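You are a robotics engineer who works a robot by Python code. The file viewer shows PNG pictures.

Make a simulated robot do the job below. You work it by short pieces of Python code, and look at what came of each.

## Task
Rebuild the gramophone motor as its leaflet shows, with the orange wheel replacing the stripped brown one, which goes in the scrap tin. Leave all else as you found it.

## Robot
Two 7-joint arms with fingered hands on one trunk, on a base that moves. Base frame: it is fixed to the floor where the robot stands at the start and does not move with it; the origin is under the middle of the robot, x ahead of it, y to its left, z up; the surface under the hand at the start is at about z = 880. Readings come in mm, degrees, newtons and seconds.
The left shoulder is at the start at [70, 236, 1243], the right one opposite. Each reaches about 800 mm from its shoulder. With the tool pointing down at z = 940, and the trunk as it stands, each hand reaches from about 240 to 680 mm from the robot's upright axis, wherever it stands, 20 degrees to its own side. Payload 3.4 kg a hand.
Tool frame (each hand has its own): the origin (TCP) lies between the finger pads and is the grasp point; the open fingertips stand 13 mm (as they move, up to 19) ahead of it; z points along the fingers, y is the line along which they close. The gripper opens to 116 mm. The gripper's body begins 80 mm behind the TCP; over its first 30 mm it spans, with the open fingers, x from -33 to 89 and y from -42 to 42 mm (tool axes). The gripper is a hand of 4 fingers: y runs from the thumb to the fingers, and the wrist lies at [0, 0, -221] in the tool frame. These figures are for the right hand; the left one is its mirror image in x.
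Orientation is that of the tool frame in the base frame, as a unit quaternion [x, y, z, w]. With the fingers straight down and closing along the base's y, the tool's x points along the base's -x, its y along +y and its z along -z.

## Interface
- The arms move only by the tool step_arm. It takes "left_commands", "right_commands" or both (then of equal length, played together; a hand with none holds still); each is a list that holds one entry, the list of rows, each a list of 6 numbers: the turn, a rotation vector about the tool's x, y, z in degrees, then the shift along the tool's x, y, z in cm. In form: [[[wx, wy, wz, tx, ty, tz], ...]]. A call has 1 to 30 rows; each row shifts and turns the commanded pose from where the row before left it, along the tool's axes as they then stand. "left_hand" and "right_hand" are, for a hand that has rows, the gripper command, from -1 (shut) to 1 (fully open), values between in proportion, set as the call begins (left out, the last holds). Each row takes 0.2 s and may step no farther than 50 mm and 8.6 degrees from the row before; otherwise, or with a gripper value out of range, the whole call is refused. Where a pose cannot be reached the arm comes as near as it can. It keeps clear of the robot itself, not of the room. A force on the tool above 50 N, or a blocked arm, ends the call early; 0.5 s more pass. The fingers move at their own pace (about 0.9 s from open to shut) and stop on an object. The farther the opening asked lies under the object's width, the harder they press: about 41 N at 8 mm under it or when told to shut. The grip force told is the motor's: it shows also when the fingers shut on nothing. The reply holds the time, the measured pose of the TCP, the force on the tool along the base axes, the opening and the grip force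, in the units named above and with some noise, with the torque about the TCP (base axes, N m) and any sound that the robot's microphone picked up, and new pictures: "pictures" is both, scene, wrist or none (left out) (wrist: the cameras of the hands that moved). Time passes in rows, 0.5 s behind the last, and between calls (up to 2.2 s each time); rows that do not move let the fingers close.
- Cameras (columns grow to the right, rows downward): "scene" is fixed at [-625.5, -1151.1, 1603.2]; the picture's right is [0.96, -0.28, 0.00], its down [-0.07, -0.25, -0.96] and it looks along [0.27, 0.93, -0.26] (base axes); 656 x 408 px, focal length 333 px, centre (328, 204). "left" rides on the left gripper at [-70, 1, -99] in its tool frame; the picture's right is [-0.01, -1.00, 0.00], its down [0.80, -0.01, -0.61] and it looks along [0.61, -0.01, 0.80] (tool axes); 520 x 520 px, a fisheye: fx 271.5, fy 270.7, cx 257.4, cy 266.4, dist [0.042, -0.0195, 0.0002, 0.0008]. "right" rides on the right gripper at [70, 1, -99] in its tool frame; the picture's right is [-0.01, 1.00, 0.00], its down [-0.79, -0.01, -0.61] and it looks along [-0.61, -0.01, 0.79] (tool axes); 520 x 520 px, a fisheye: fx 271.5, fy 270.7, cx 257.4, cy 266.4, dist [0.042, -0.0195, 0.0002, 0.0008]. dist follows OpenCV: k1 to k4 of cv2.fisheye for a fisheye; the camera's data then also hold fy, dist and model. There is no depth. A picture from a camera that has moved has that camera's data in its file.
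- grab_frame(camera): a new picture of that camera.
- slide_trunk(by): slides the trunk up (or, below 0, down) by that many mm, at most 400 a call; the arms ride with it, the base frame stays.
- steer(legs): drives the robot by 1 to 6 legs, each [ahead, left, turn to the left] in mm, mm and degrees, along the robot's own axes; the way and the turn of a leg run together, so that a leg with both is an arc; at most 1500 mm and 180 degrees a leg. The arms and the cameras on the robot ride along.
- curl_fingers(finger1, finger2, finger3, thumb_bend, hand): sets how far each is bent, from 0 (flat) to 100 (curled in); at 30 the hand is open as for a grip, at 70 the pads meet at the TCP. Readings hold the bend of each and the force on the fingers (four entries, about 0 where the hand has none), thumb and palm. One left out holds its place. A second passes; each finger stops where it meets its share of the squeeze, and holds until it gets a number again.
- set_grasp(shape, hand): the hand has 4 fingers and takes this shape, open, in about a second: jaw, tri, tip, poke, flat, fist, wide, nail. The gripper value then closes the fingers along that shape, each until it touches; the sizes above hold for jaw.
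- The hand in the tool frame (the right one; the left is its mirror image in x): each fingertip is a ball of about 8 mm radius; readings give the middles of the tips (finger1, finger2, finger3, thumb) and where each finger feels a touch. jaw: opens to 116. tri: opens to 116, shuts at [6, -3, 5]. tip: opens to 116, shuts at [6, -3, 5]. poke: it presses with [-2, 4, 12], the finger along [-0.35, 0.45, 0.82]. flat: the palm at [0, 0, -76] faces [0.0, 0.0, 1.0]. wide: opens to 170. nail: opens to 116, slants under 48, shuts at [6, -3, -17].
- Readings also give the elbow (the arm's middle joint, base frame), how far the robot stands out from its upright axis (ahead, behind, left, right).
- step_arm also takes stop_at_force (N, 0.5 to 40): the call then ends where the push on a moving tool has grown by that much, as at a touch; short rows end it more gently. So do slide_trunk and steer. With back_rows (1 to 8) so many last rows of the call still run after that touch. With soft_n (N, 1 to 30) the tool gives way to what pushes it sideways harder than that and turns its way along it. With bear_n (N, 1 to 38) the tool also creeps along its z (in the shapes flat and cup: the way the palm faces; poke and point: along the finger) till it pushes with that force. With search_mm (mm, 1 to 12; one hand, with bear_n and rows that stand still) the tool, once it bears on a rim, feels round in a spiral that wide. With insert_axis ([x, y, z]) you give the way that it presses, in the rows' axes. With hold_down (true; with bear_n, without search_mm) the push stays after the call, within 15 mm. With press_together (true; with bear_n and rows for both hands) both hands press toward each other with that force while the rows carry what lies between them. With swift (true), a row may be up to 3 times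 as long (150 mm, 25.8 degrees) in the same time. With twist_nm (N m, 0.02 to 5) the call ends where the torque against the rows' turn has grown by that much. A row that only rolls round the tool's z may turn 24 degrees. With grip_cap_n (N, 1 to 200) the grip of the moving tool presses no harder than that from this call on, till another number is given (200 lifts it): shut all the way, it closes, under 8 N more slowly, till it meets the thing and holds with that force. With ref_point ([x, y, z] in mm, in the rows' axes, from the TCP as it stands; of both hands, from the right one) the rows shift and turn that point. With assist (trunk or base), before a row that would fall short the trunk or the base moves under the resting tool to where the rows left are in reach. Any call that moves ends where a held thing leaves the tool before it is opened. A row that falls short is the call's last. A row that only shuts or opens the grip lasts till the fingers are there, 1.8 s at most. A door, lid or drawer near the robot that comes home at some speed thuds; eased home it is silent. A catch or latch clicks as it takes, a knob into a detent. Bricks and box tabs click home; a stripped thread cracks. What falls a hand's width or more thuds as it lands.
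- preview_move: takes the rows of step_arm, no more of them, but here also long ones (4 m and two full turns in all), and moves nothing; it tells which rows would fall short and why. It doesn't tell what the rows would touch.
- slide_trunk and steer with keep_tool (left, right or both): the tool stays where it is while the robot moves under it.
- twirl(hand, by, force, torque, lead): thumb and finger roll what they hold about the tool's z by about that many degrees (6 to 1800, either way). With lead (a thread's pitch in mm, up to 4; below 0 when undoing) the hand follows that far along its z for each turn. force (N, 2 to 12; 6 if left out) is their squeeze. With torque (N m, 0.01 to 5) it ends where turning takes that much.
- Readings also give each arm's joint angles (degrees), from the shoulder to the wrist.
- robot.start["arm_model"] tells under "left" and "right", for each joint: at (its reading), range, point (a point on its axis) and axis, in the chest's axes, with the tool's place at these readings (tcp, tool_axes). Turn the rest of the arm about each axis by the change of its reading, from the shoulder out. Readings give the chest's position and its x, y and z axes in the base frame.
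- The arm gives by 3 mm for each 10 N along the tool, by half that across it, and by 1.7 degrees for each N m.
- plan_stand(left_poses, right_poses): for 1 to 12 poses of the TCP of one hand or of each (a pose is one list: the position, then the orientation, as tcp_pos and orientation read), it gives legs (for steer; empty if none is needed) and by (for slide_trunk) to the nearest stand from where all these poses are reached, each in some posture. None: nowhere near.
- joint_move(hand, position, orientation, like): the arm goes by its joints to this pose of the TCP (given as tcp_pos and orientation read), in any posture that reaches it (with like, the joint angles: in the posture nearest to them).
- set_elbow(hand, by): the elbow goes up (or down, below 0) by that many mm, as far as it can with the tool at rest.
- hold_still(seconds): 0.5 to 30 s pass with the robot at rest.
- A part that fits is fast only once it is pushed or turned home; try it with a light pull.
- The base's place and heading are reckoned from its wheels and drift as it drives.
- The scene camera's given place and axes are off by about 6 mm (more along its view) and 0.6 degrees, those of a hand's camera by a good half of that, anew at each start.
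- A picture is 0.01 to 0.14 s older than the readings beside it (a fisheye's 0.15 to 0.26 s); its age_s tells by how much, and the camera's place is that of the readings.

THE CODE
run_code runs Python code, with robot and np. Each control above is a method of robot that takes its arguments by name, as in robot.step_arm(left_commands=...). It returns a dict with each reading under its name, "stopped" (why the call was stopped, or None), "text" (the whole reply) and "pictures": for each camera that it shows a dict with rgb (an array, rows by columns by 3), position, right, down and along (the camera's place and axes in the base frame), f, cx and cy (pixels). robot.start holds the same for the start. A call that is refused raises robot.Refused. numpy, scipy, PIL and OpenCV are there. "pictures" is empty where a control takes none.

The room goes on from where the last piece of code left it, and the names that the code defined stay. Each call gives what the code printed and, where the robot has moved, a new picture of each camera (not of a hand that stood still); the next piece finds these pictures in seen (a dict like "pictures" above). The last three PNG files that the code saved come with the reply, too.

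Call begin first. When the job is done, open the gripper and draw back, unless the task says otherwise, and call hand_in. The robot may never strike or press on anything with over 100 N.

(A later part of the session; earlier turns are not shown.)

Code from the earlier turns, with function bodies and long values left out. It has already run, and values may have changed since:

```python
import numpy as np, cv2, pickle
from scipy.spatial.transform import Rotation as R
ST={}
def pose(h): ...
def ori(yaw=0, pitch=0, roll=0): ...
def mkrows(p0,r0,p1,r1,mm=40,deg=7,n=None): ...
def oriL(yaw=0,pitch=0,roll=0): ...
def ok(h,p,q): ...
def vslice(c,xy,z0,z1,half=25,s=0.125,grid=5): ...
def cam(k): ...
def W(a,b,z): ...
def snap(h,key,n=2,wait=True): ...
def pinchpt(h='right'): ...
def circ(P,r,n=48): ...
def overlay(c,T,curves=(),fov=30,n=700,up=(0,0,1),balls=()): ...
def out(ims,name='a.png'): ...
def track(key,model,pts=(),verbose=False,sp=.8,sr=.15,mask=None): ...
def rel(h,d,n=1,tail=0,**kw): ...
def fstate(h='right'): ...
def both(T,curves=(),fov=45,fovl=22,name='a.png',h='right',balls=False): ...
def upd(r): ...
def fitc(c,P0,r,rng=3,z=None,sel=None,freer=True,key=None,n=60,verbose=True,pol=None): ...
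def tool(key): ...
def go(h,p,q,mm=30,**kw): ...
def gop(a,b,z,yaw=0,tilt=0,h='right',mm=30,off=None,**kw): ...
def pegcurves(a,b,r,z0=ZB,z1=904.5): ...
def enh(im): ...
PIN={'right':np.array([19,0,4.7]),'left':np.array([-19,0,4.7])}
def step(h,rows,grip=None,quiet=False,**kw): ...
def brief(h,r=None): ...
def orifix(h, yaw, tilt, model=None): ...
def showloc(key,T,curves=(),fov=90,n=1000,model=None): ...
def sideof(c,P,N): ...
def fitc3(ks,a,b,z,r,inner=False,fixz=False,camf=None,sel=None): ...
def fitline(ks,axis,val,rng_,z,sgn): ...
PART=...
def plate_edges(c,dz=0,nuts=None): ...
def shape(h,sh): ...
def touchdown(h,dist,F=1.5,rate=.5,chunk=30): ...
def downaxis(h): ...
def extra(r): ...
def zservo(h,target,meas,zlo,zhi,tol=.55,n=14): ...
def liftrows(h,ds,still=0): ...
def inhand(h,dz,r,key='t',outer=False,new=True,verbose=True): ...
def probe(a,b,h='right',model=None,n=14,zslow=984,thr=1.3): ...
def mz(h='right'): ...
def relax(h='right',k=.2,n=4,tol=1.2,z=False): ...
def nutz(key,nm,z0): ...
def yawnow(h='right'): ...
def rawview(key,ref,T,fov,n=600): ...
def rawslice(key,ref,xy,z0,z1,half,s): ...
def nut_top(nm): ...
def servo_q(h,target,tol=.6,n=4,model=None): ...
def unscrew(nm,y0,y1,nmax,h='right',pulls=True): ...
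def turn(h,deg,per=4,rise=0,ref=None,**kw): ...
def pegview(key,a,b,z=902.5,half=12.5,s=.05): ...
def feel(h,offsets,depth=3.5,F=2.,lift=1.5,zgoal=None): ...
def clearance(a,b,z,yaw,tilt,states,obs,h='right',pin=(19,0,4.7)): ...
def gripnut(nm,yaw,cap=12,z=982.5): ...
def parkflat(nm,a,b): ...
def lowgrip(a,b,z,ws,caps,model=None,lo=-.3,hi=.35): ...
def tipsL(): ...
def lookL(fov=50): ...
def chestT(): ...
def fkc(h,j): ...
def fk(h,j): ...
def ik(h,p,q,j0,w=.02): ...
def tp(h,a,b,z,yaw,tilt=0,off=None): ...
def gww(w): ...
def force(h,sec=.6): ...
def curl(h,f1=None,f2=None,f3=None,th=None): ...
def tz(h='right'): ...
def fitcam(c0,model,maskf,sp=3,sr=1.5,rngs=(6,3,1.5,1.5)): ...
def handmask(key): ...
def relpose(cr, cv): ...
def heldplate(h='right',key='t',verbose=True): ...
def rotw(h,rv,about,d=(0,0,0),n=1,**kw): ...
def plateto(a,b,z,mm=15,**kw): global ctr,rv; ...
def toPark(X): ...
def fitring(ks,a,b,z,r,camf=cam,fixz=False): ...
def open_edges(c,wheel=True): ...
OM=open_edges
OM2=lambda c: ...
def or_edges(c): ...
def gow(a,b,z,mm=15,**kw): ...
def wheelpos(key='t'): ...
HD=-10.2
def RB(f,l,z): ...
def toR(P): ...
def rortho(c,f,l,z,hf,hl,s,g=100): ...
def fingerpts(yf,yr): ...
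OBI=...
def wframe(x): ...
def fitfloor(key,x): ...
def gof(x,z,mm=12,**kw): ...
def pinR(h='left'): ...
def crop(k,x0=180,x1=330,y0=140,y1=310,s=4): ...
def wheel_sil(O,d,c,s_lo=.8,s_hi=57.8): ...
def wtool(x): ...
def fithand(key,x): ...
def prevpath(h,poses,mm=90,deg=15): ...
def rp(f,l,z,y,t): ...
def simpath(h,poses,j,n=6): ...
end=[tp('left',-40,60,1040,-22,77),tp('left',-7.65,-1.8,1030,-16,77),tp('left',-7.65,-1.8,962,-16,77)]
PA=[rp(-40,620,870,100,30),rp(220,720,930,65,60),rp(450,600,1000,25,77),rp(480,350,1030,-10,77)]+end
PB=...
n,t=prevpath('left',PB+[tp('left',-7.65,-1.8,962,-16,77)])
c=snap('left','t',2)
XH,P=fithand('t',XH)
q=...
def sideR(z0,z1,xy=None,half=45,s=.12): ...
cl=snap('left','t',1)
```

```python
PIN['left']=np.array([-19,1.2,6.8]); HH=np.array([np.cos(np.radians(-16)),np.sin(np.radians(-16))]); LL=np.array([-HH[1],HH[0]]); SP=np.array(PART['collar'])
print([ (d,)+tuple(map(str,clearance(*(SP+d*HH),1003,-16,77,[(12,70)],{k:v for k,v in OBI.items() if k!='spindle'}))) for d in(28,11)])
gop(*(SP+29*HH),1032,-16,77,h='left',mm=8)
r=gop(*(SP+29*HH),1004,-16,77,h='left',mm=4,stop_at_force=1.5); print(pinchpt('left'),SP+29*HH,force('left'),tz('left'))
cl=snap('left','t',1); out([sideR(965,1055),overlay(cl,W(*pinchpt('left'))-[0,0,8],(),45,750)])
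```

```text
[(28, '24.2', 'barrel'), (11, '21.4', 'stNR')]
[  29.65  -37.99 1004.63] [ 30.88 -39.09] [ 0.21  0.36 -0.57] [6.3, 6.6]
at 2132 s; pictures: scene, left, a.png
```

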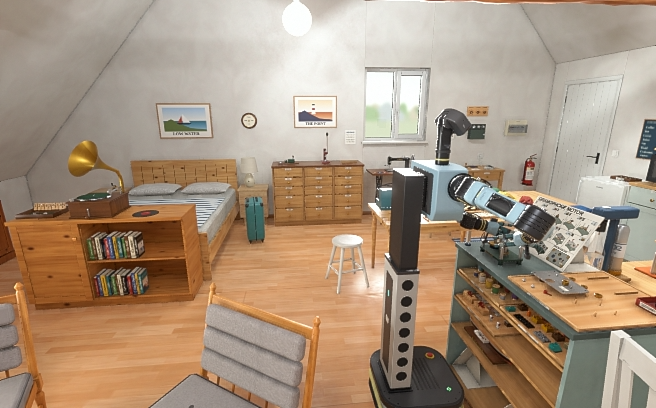

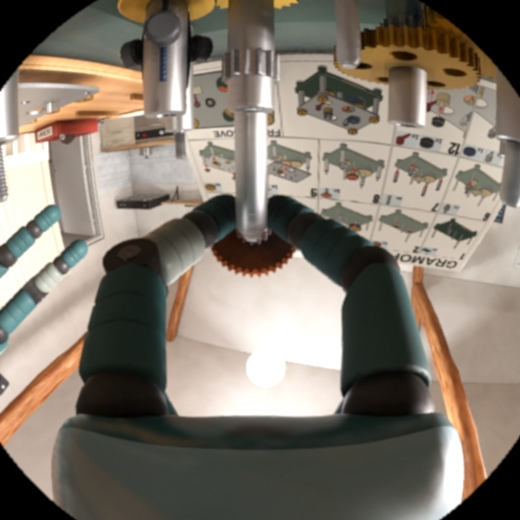

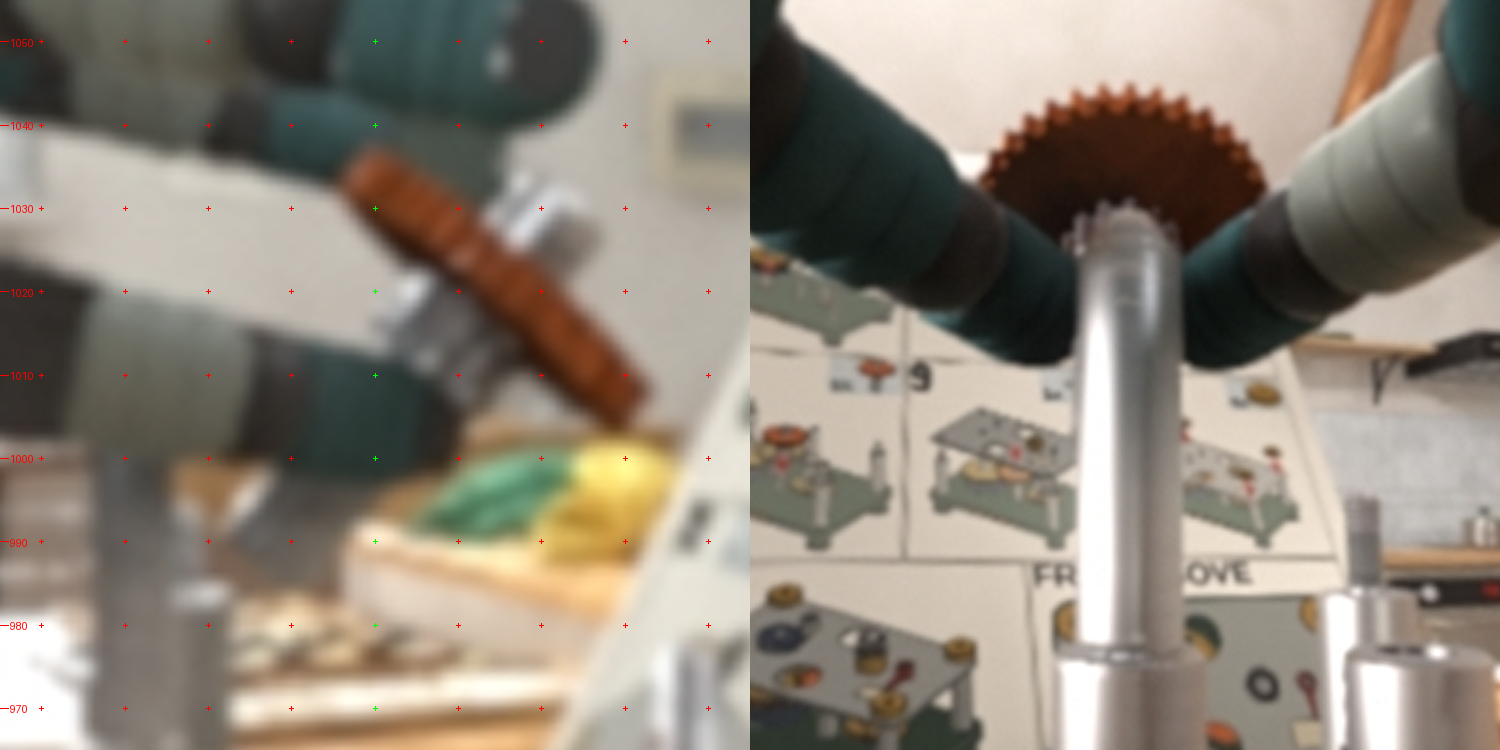

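```python
def discangle(im,s=.12,ymax=None):
    x=im.astype(float); m=(x[...,0]>1.75*x[...,1])&(x[...,0]>2.6*x[...,2])&(x[...,0]>55)&(x[...,1]>12)
    m=cv2.morphologyEx(m.astype(np.uint8),cv2.MORPH_CLOSE,np.ones((9,9),np.uint8)); m=cv2.morphologyEx(m,cv2.MORPH_OPEN,np.ones((9,9),np.uint8))
    n,lab,stt,_=cv2.connectedComponentsWithStats(m); k=1+stt[1:,4].argmax(); yy,xx=np.nonzero(lab==k)
    w,v=np.linalg.eigh(np.cov(xx,yy)); d=v[:,1]*np.sign(v[0,1]); return round(float(np.degrees(np.arctan2(d[1],d[0]))),1),round(float((xx.mean()-im.shape[1]/2)*s),1),round(float(np.ptp(xx)*s),1)
rel('left',(*(-.5*LL),0))
for d in(8,4,3):
    r=rel('left',(*(-d*HH),0),int(d*1.5),stop_at_force=2); im=sideR(965,1055); print(discangle(im),force('left',.5),[t for t in ST['left_touch'] if t],(pinchpt('left')[:2]-SP)@HH)
    if r['stopped']: break
cl=snap('left','t',1); out([im,overlay(cl,W(*pinchpt('left'))-[0,0,8],(),45,750)])
```

```text
(39.5, 15.0, 33.5) [ 0.32 -0.06 -0.3 ] [[-18.6, 7.1, 7.3], [-17.8, -5.8, 6.4]] 20.82813374612602
(28.1, 10.5, 37.4) [ 0.26  0.11 -0.82] [[-19.0, 7.3, 6.8], [-19.2, -4.6, 6.5]] 17.317960964401397
(15.4, 6.8, 40.2) [ 0.65  0.08 -0.82] [[-18.5, 7.7, 7.5], [-19.4, -4.9, 6.7]] 12.407612141575031
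at 2141 s; pictures: scene, left, a.png
```

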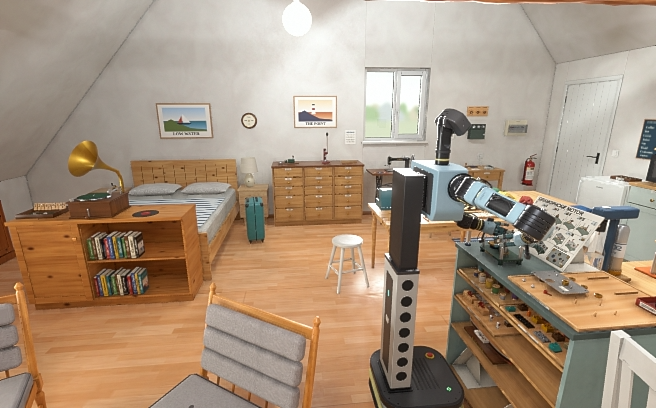

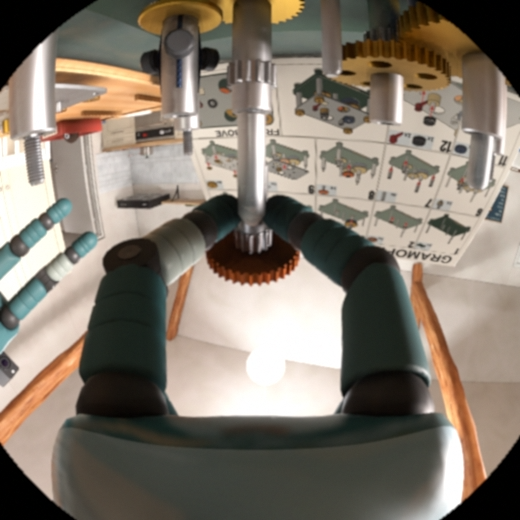

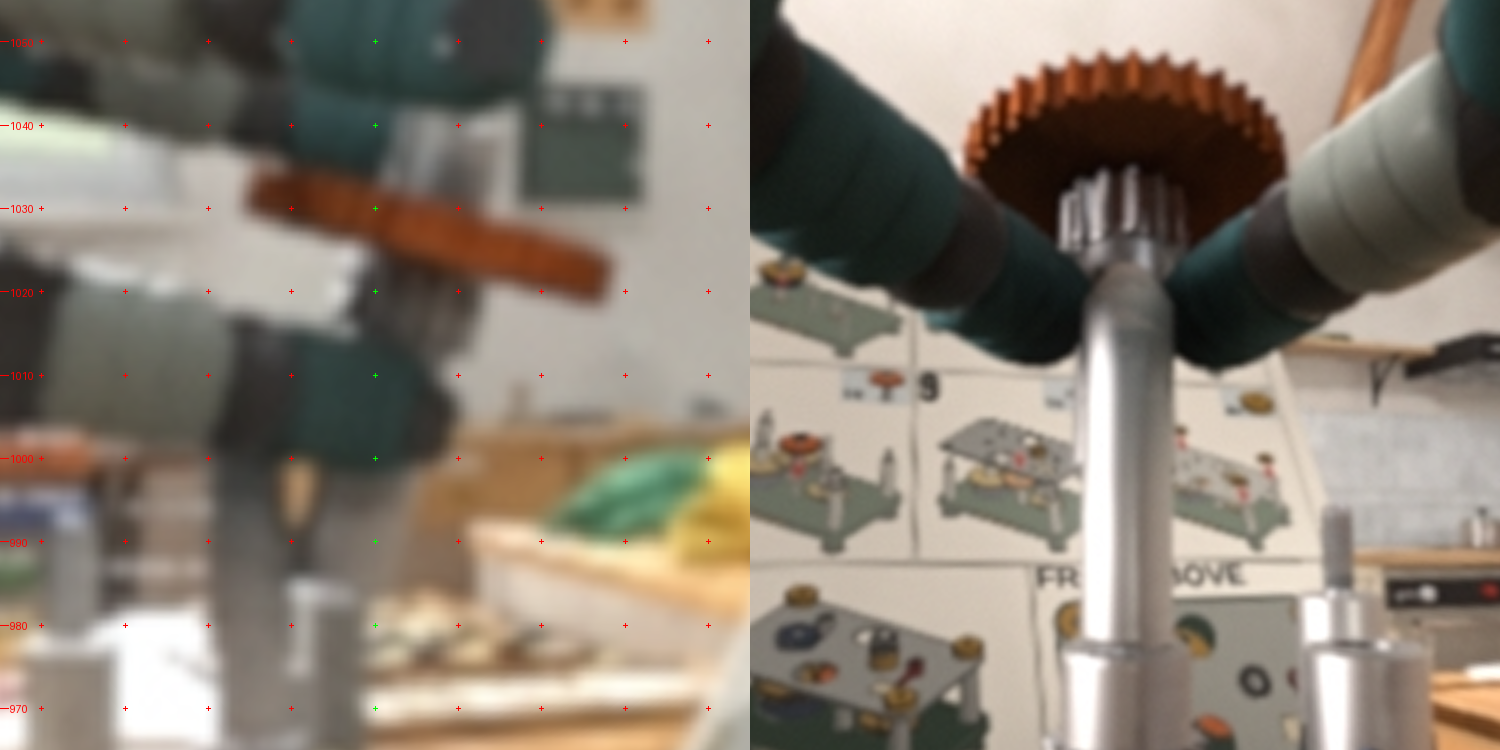

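```python
for i in range(6):
    a_=discangle(im)[0]
    if a_<1.2: break
    d=float(np.clip(a_*.22,.6,2.5))
    r=rel('left',(*(-d*HH),0),2,stop_at_force=2); im=sideR(965,1055); F=force('left',.5); print(discangle(im),F,[t for t in ST['left_touch'] if t],(pinchpt('left')[:2]-SP)@HH)
    if r['stopped'] or F[0]>1.5: break
rel('left',(*(4*HH),0),2); im=sideR(965,1055); print(discangle(im))
cl=snap('left','t',1); out([im,overlay(cl,W(*pinchpt('left'))-[0,0,8],(),45,750)])
```

```text
(8.7, 5.5, 40.8) [ 0.44 -0.02 -0.56] [[-19.2, 6.7, 6.8], [-19.4, -5.1, 6.6]] 10.835050078663341
(6.3, 5.1, 40.6) [ 0.08 -0.44 -0.16] [[-18.6, 7.4, 6.5], [-18.0, -4.7, 7.2]] 9.211730862178376
(4.4, 4.2, 40.8) [ 0.32 -0.22 -0.44] [[-18.6, 7.1, 7.2], [-17.9, -4.7, 7.6]] 8.704182616413824
(1.6, 2.8, 41.5) [ 0.14 -0.43 -0.66] [[-19.6, 7.1, 6.9], [-17.2, -3.8, 6.3]] 8.604304204537131
(-0.9, 2.6, 41.0) [ 0.3  -0.41 -0.26] [[-18.5, 7.5, 6.4], [-18.0, -4.4, 7.0]] 6.553453598556581
(8.2, 5.7, 40.7)
at 2152 s; pictures: scene, a.png
```

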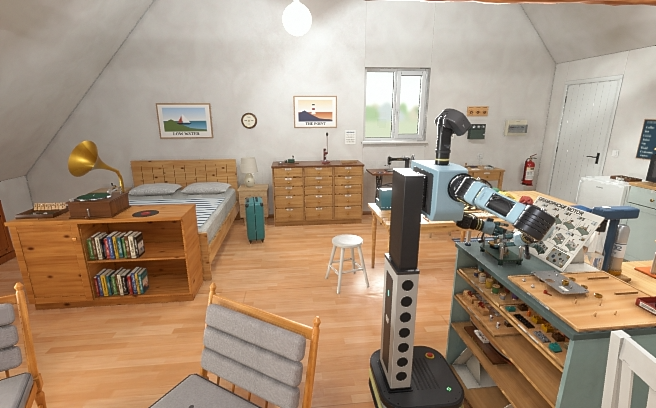

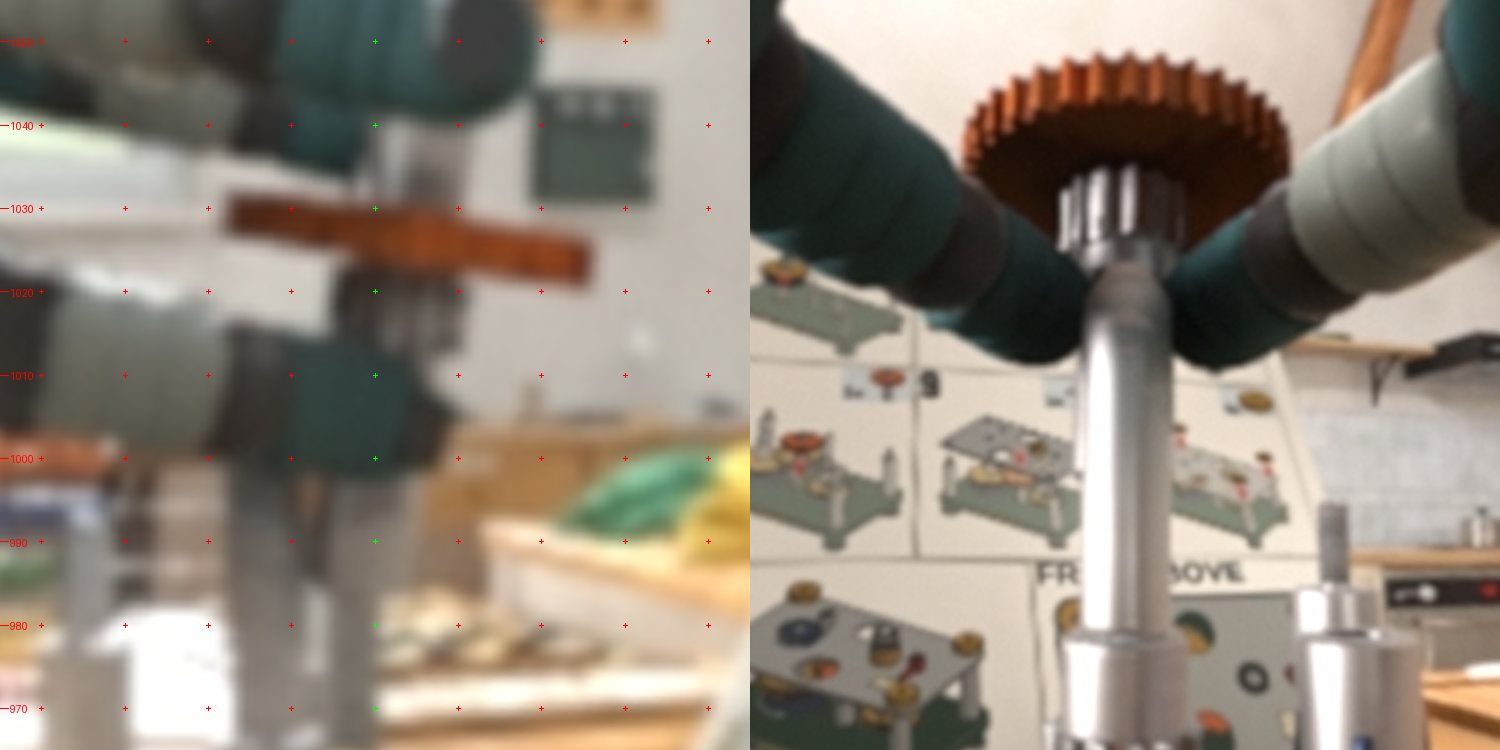

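```python
print([(z,y,)+tuple(map(str,clearance(*PART['wheel'],z,y,85,[(12,70),(16,70)],OBI,pin=(19,0,6.8)))) for z in(962,966) for y in(-19,-16,-13)])
print(prevpath('left',[tp('left',*(SP+14*HH),1036,-16,77),tp('left',*PART['wheel'],1036,-16,85),tp('left',*PART['wheel'],962,-16,85)]))
rel('left',(*(2*HH),32),8)
if ok('left',*tp('left',*PART['wheel'],1036,-16,85)):
    gop(*PART['wheel'],1036,-16,85,h='left',mm=6)
    r=gop(*PART['wheel'],986,-16,85,h='left',mm=4,stop_at_force=1.5)
im=sideR(940,1030,xy=PART['wheel']); print(discangle(im),pinchpt('left'),[t for t in ST['left_touch'] if t],ST['left_joint angles'])
cl=snap('left','t',2); out([im,vslice(cl,W(*PART['wheel'],0)[:2],940,1030,half=45,s=.12,grid=10)])
```

```text
[(962, -19, '4.6', 'arbor2'), (962, -16, '4.6', 'spin2'), (962, -13, '3.9', 'spin2'), (966, -19, '4.6', 'arbor2'), (966, -16, '6.2', 'spin2'), (966, -13, '5.6', 'spin2')]
(3, 'every row is in reach')
(5.3, -0.6, 30.4) [ -5.74  -0.38 987.8 ] [[-18.7, 7.4, 7.2], [-18.7, -4.7, 7.0]] [32.1, 44.9, -95.7, 122.0, -60.9, -69.3, 12.6]
at 2160 s; pictures: scene, left, a.png
```

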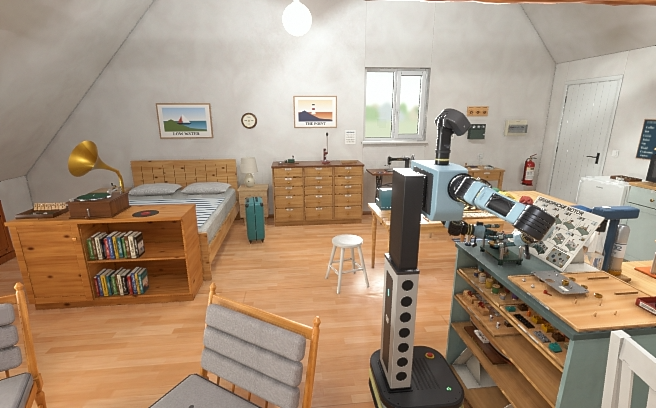

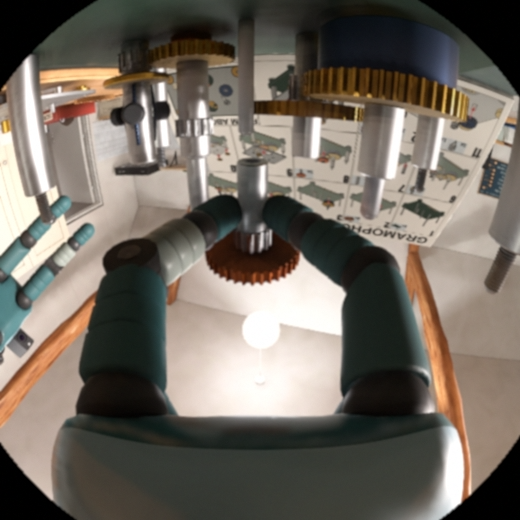

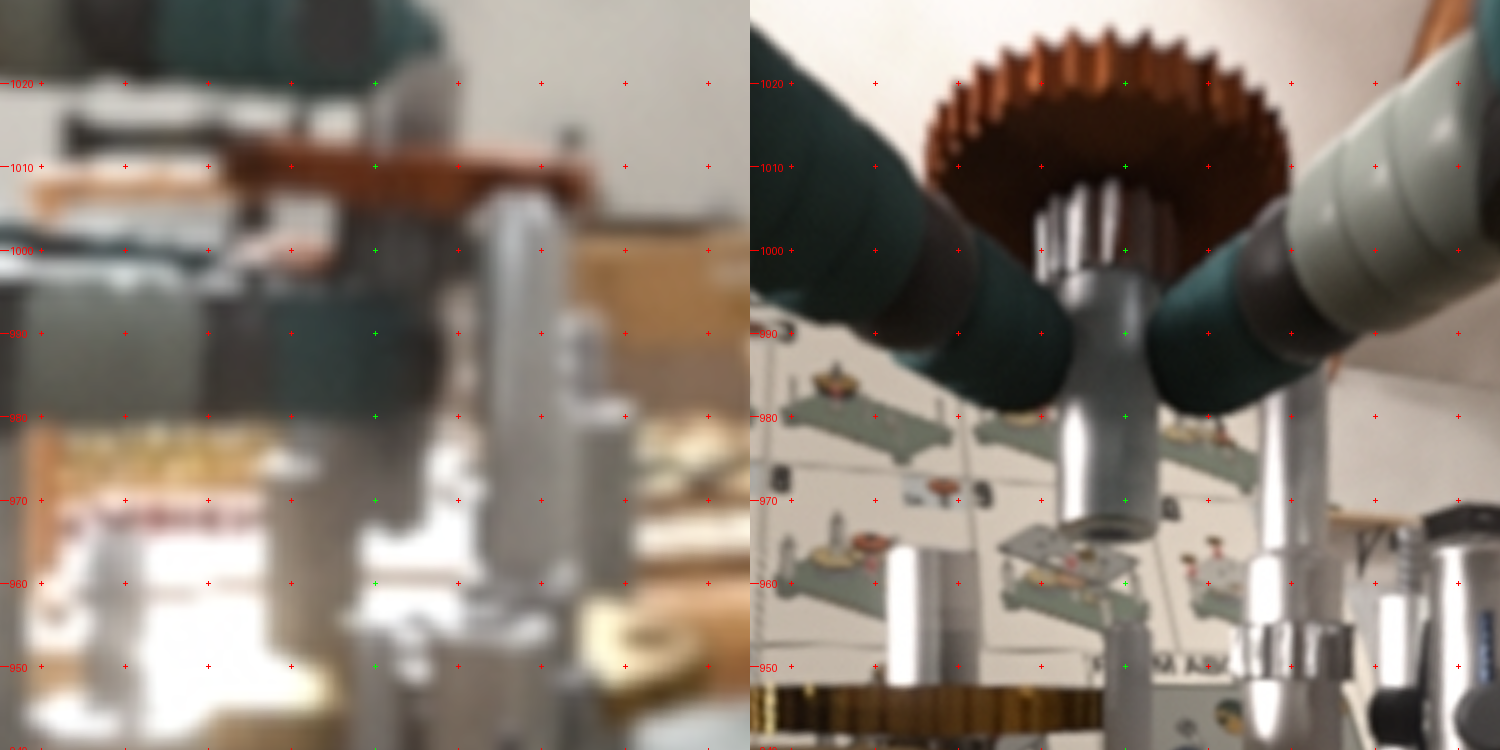

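```python
Pp=W(*pinchpt('left')); rotw('left',(*(-2.5*LL),0),Pp-[0,0,21],(*(-2.3*LL+.4*HH),0),n=2)
rel('left',(0,0,-5),3,stop_at_force=1.2)
def look2(z0=940,z1=1030,s=.12,half=45):
    im=sideR(z0,z1,xy=PART['wheel'],half=half,s=s); cl=snap('left','t',2,wait=False); out([im,vslice(cl,W(*PART['wheel'],0)[:2],z0,z1,half=half,s=s,grid=10)])
    print(pinchpt('left'),force('left',.5),[t for t in ST['left_touch'] if t] if ST.get('left_touch') else None)
look2(945,1020,.1,35)
```

```text
[ -8.14  -3.02 983.38] [ 0.31 -0.1  -0.67] [[-19.7, 7.0, 6.8], [-19.4, -4.5, 6.4]]
at 2163 s; pictures: scene, left, a.png
```

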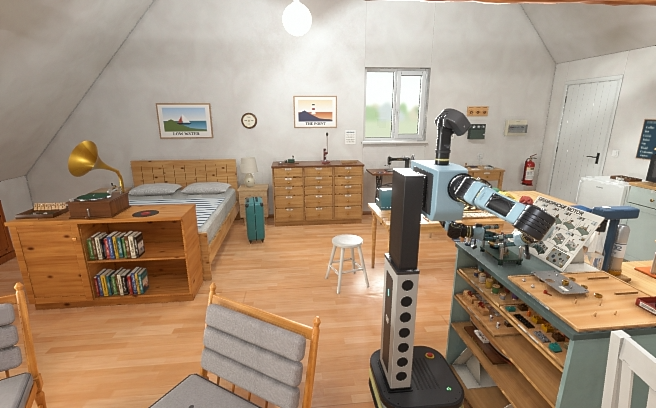

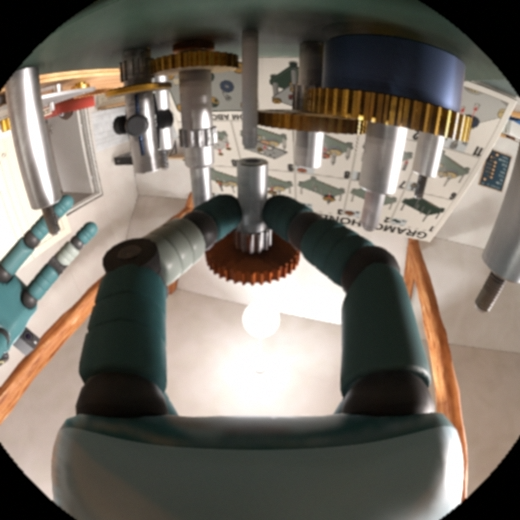

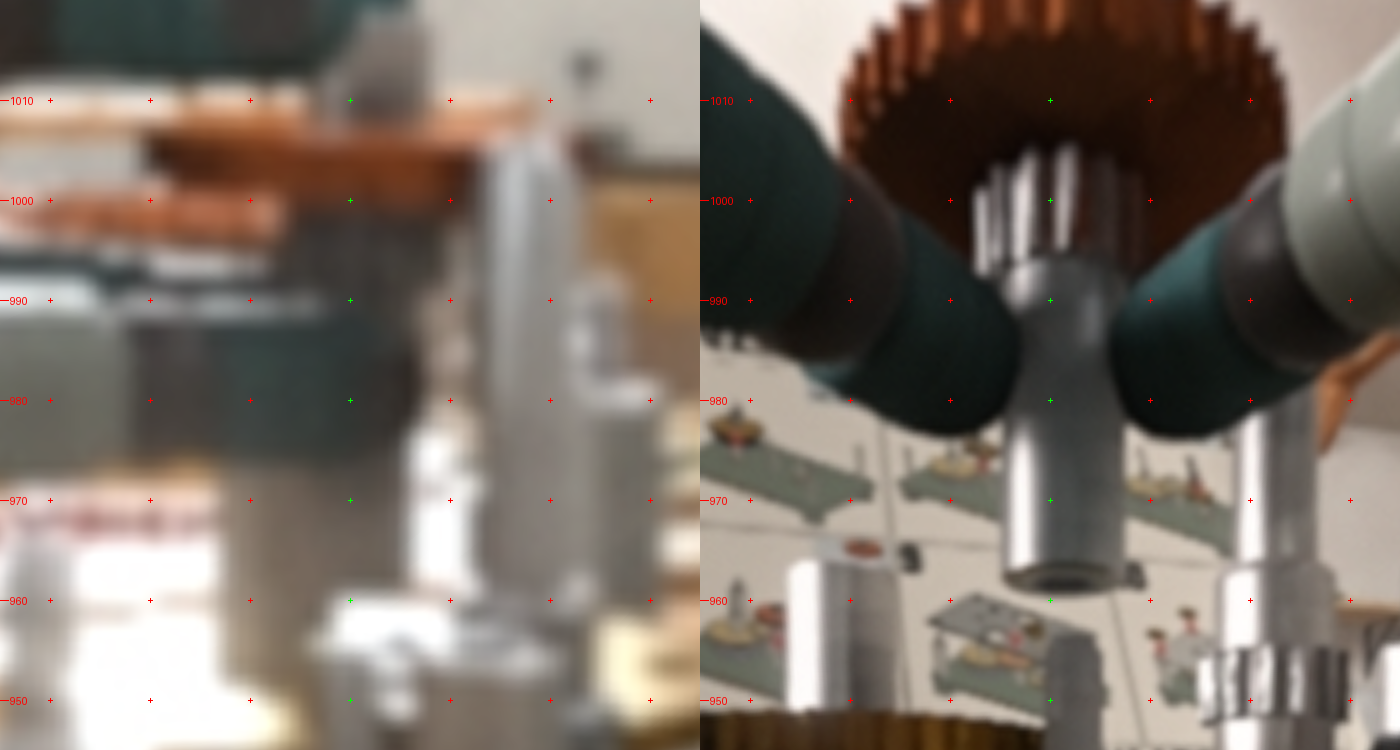

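```python
rel('left',(*(-.9*LL),0))
hit=touchdown('left',12,F=1.5,rate=.6); print(hit)
look2(935,1010,.1,35)
```

```text
False
[ -7.49  -4.55 971.99] [-0.32  0.14 -0.33] [[-19.4, 6.6, 7.2], [-18.9, -4.1, 8.1]]
at 2169 s; pictures: scene, left, a.png
```

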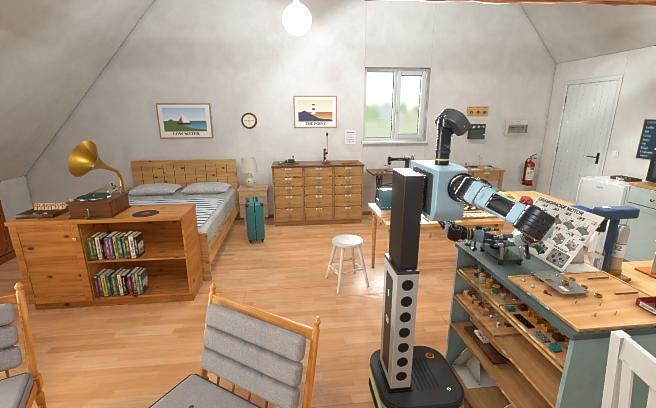

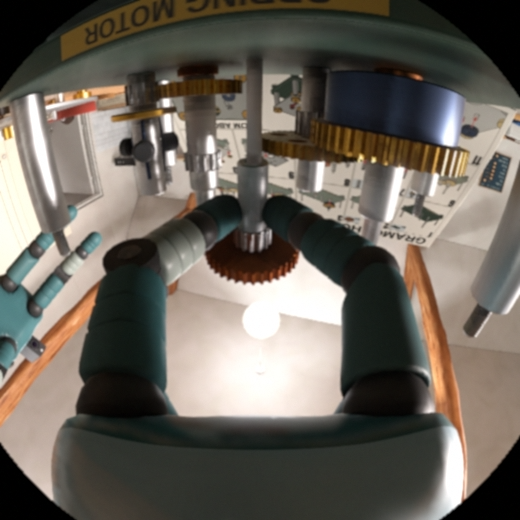

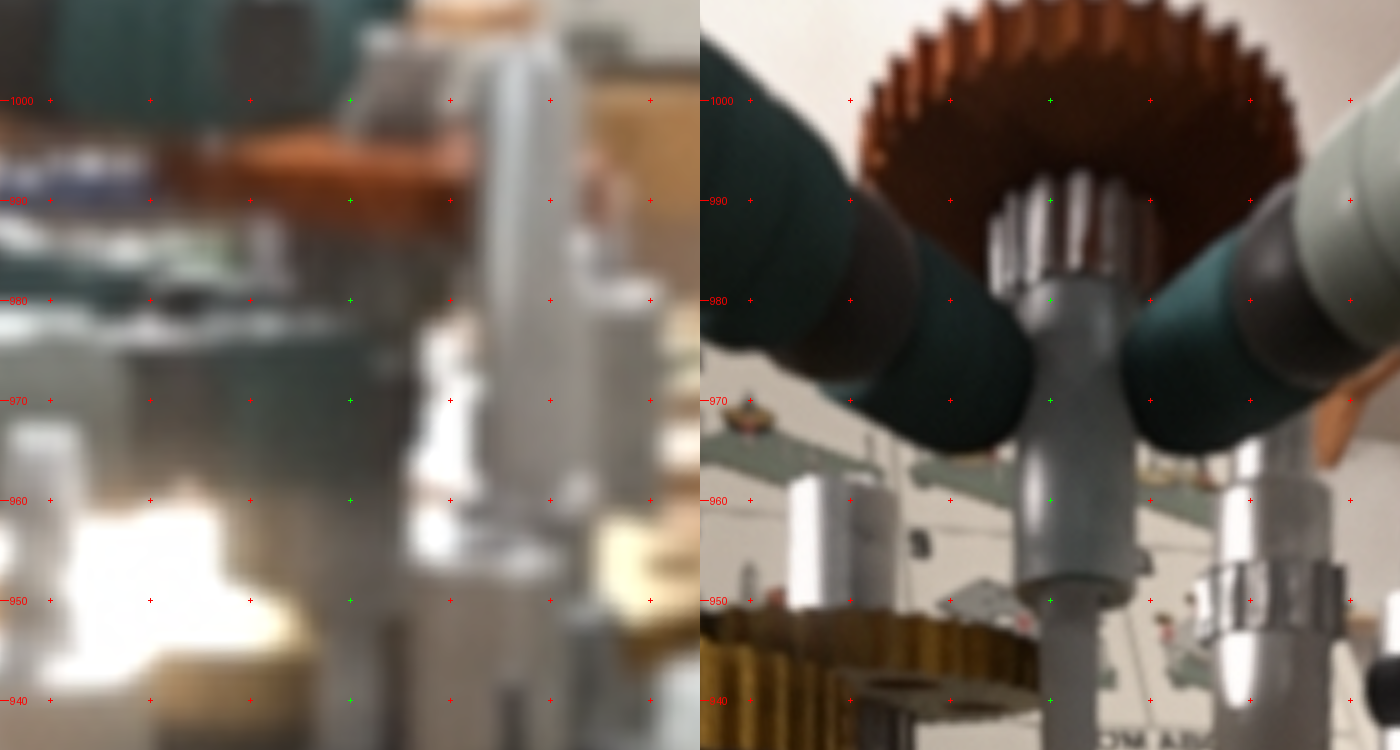

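```python
rel('left',(*(.4*LL-.4*HH),0))
hit=touchdown('left',9,F=1.5,rate=.6); print(hit)
look2(930,1005,.1,35); fstate('left')
```

```text
False
[ -8.01  -2.8  963.84] [ 0.07 -0.28 -0.39] [[-18.7, 6.9, 8.5], [-18.6, -5.2, 8.2]]
  w 7.9 g 5.2 ff [5.2, 0.0, 0.1, 0.1, 5.1, 0.1] tips [[-19.0, 12.5, 6.5], [19.2, 69.7, 3.9], [19.0, -67.9, 4.3], [-18.9, -9.6, 7.0]] {'left_touch': [[-18.7, 6.9, 8.5], None, None, [-18.6, -5.2, 8.2]]}
at 2174 s; pictures: scene, left, a.png
```

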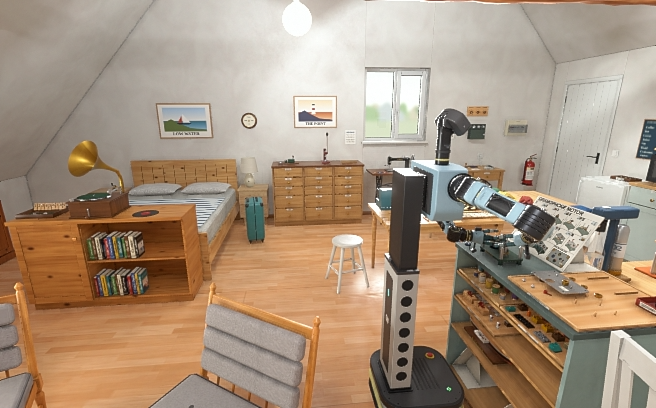

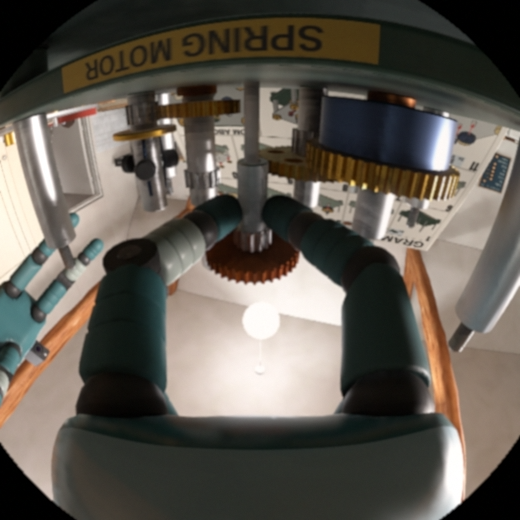

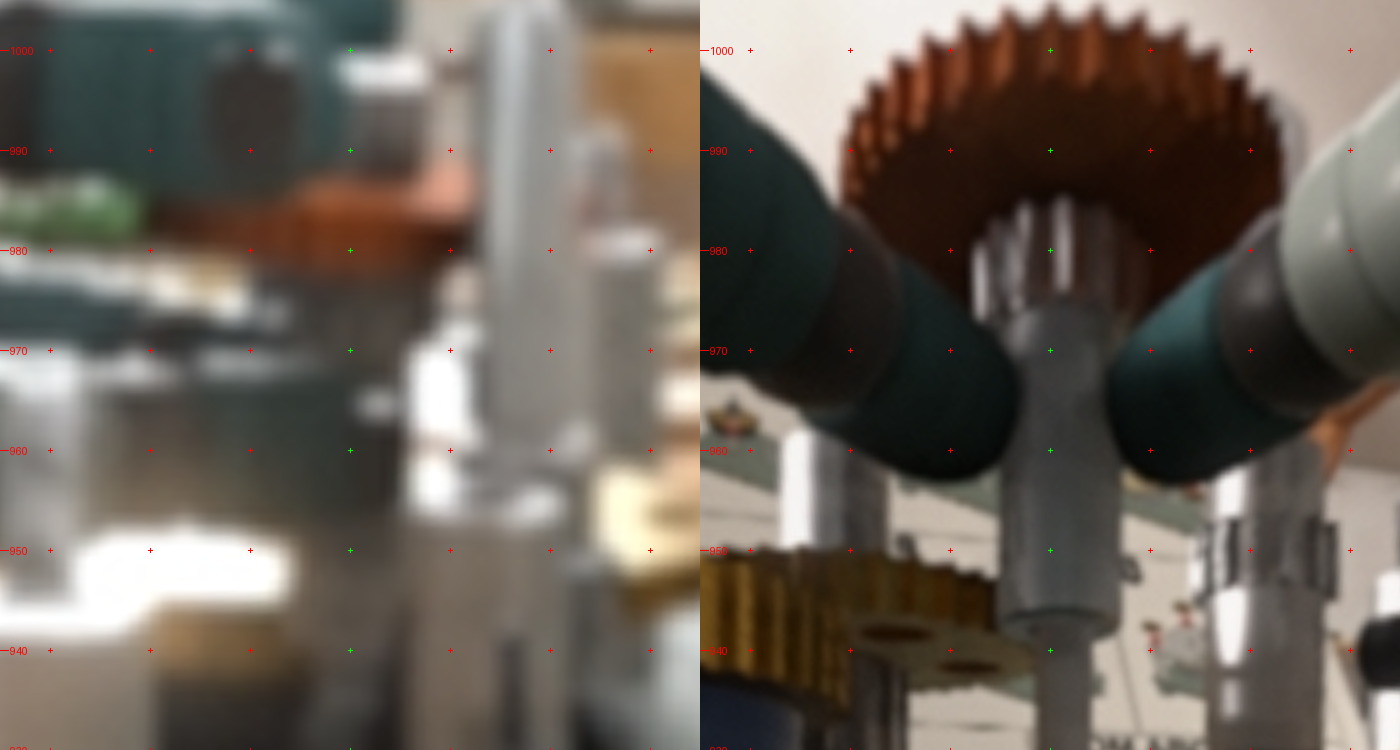

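```python
r=curl('left',64.5,None,None,64.5); print(extra(r),force('left')); fstate('left')
for i in range(3):
    r=rel('left',(*(-12*HH),0),8,stop_at_force=3); print(force('left',.5),ST.get('left_touch'))
    if r['stopped'] and 'left the tool' not in r['stopped']: break
look2(905,1005,.125,45)
```

```text
[-0.01  0.15 -0.3 ]
  w 19.6 g 0.0 ff [0.2, 0.0, 0.0, 0.0, 0.2, 0.0] tips [[-19.6, 15.8, 8.0], [19.2, 69.7, 3.9], [19.0, -67.9, 4.3], [-19.4, -19.6, 6.0]] {'left_touch': [[-10.5, 18.1, 3.8], None, None, None]}
[ 0.17 -0.45 -0.12] [[-10.8, 13.9, 5.9], None, None, None]
[ 0.2   0.08 -0.13] None
[-0.    0.37 -0.15] None
[-44.62   6.32 960.19] [ 0.03 -0.    0.  ] None
at 2185 s; pictures: scene, left, a.png
```

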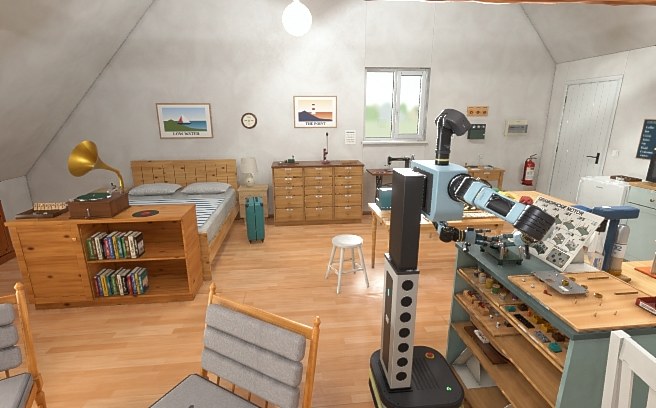

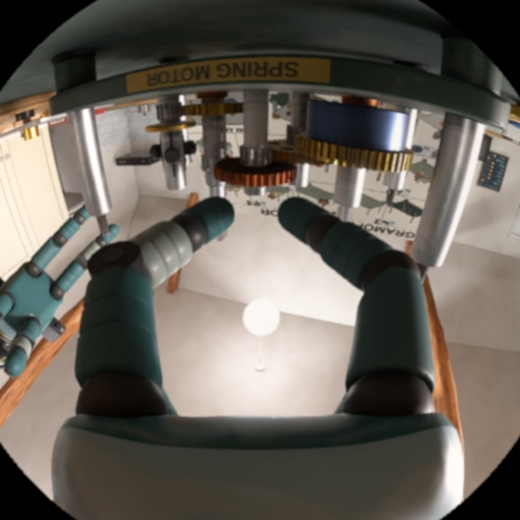

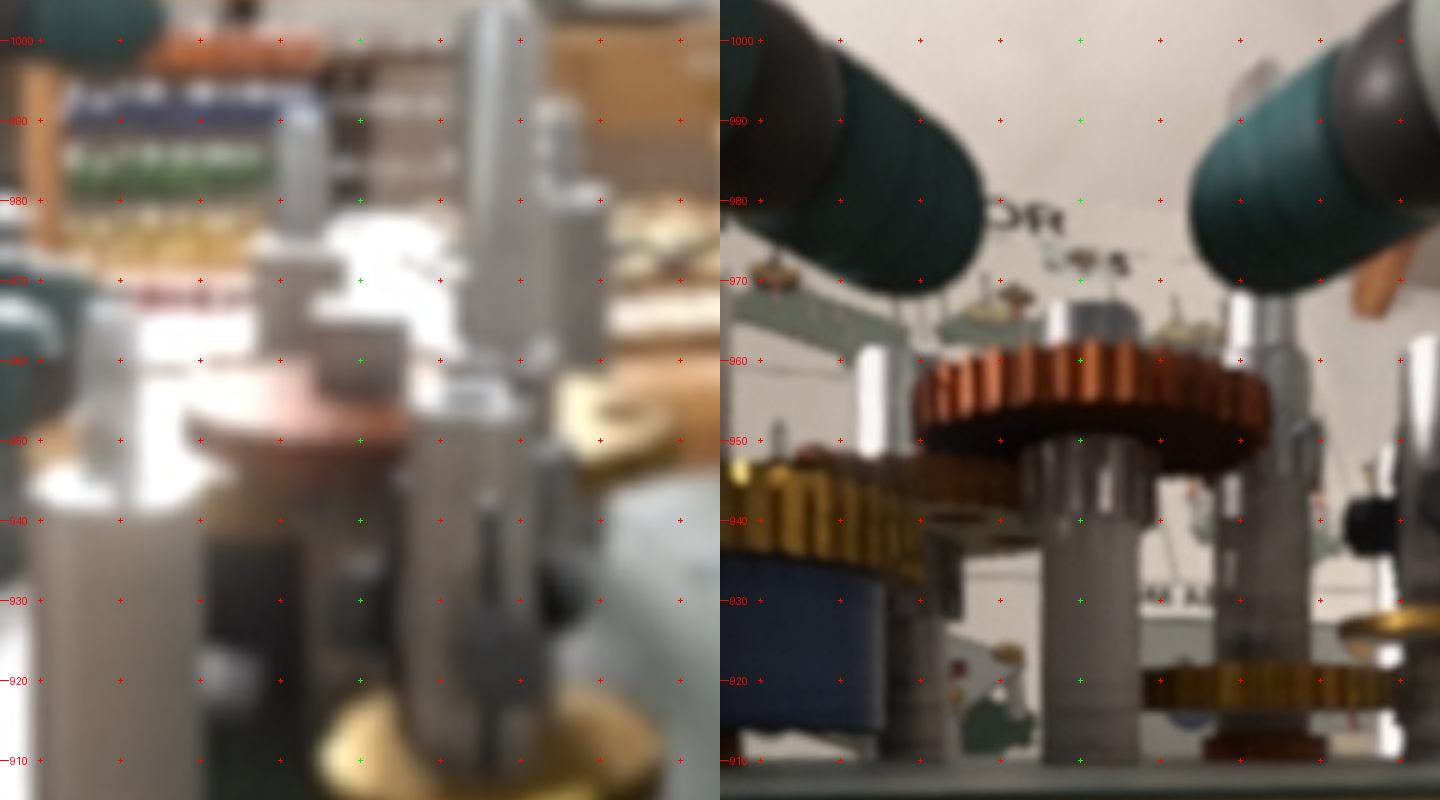

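```python
PIN['left']=np.array([-19,0,4.7])
PB=[tp('left',-42,5,1000,-16,85),tp('left',-20,5,1030,-20,80),tp('left',10,90,1035,-45,65),tp('left',-10,170,1020,-72,55),tp('left',-25,175,1000,-80,55)]
n,t=prevpath('left',PB); print(n,t)
if t.startswith('every'):
    for p,q in PB:
        r=go('left',p,q,mm=15,deg=5,**({'stop_at_force':3} if p is PB[0][0] else {})); print(pinchpt('left').round(),ST['left_joint angles'])
        if r['stopped']: break
    shape('left','wide')
cl=snap('left','orange_in_L',2)
out([overlay(cam('plate_1016_L'),W(0,0,955),(),25,800),overlay(cl,W(0,0,955),(),25,800)])
```

```text
7 every row is in reach
[ -43.    3. 1000.] [29.0, 46.9, -97.4, 127.8, -64.2, -73.4, 9.6]
[ -20.    6. 1031.] [36.6, 52.3, -94.4, 135.3, -49.1, -66.4, 3.5]
[  12.   89. 1035.] [66.6, 80.8, -100.3, 131.7, -3.6, -9.6, -18.7]
[ -10.  172. 1020.] [99.7, 84.3, -126.2, 112.9, -35.3, 37.8, 2.8]
[-26. 174. 999.] [96.3, 81.3, -126.1, 108.4, -31.6, 44.0, -6.4]
at 2196 s; pictures: scene, left, a.png
```

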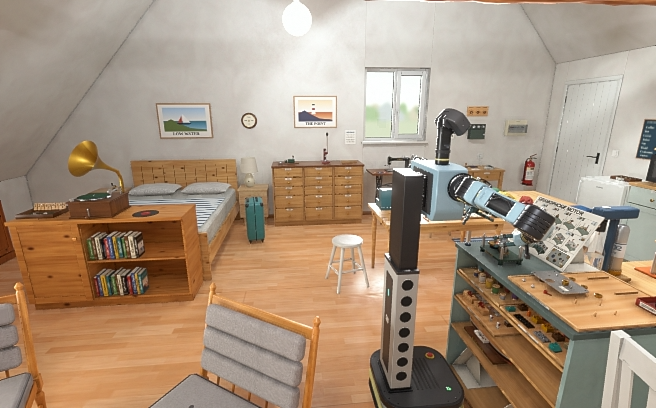

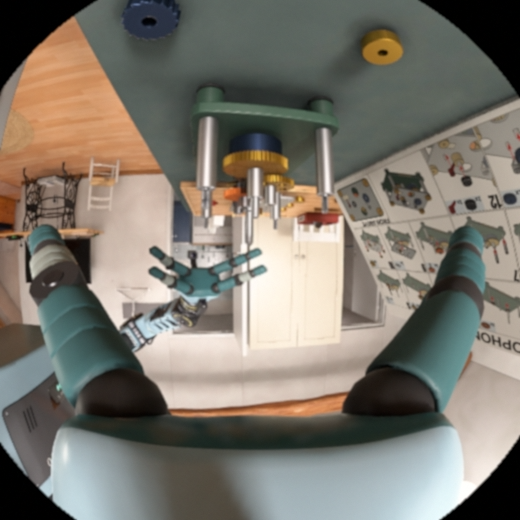

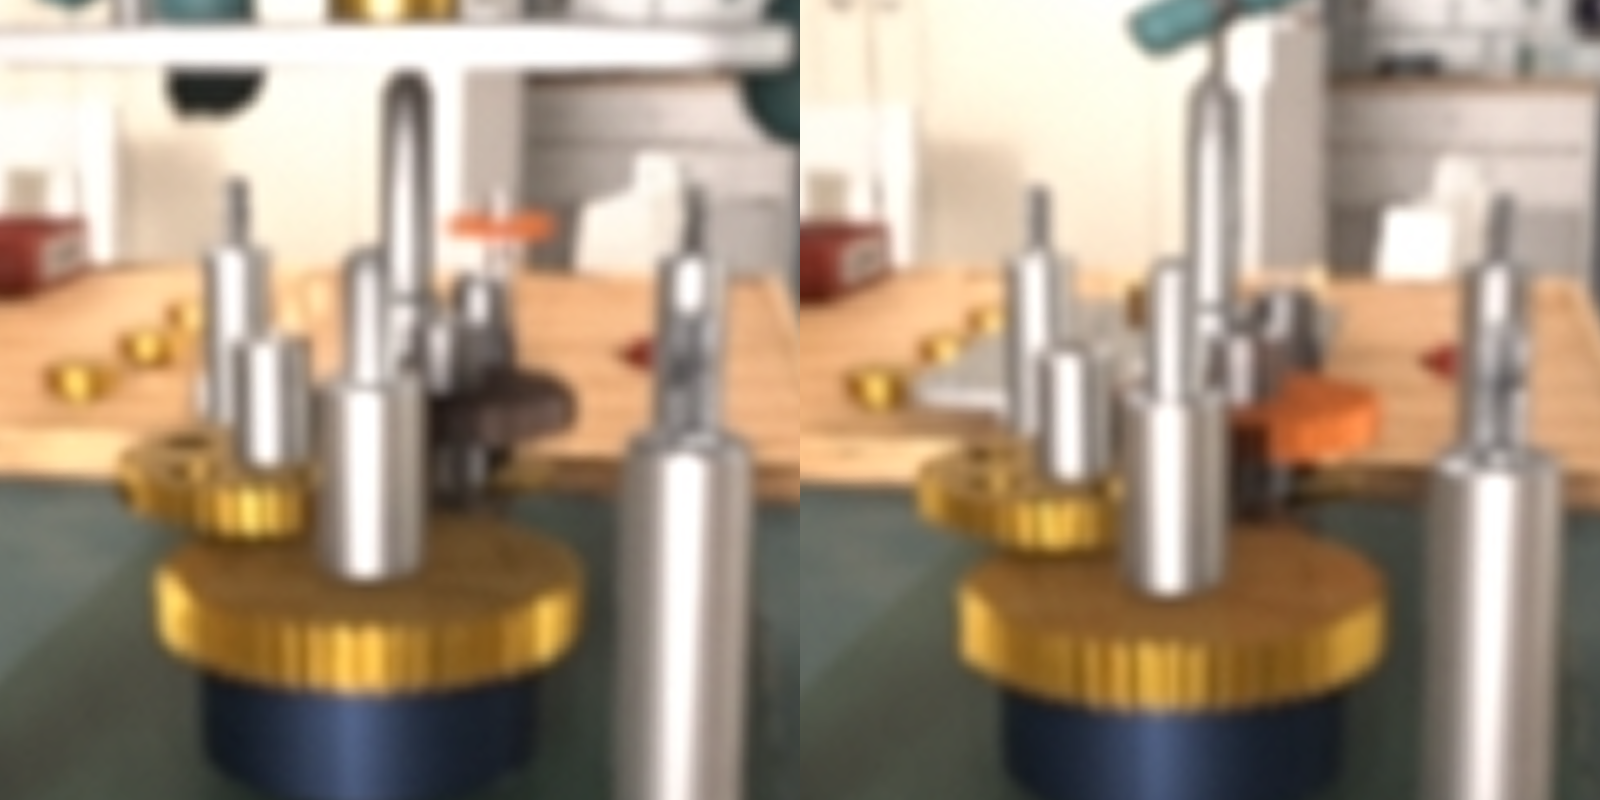

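```python
gop(-30,-170,1060,80,25,mm=20); gop(0,0,1050,90,0,mm=20)
ims=[]
for i,(a,b,z,y) in enumerate([(0,30,1035,90),(25,-10,1035,10)]):
    gop(a,b,z,y,0,mm=15); snap('right','q%d'%i,3); c=track('q%d'%i,OM,verbose=True)
    cv=[circ(W(a_,b_,969),7,24) for a_,b_ in[(47.9,83),(47.9,-83),(-47.9,83),(-47.9,-83)]]+[circ(W(3,-31.1,1008.5),2.5,16),circ(W(-4.05,47.6,986),2.5,16),OM(c)[0]]
    ims.append(overlay(c,W(0,0,960),cv,75,900))
out(ims)
```

```text
track q0 [ 0.15 -0.1   0.01 -0.42 -0.93 -0.34] n 138 inl 106 med 0.25
track q1 [ 0.18 -0.06 -0.07 -0.38 -0.18 -0.79] n 141 inl 108 med 0.25
at 2205 s; pictures: scene, right, a.png
```

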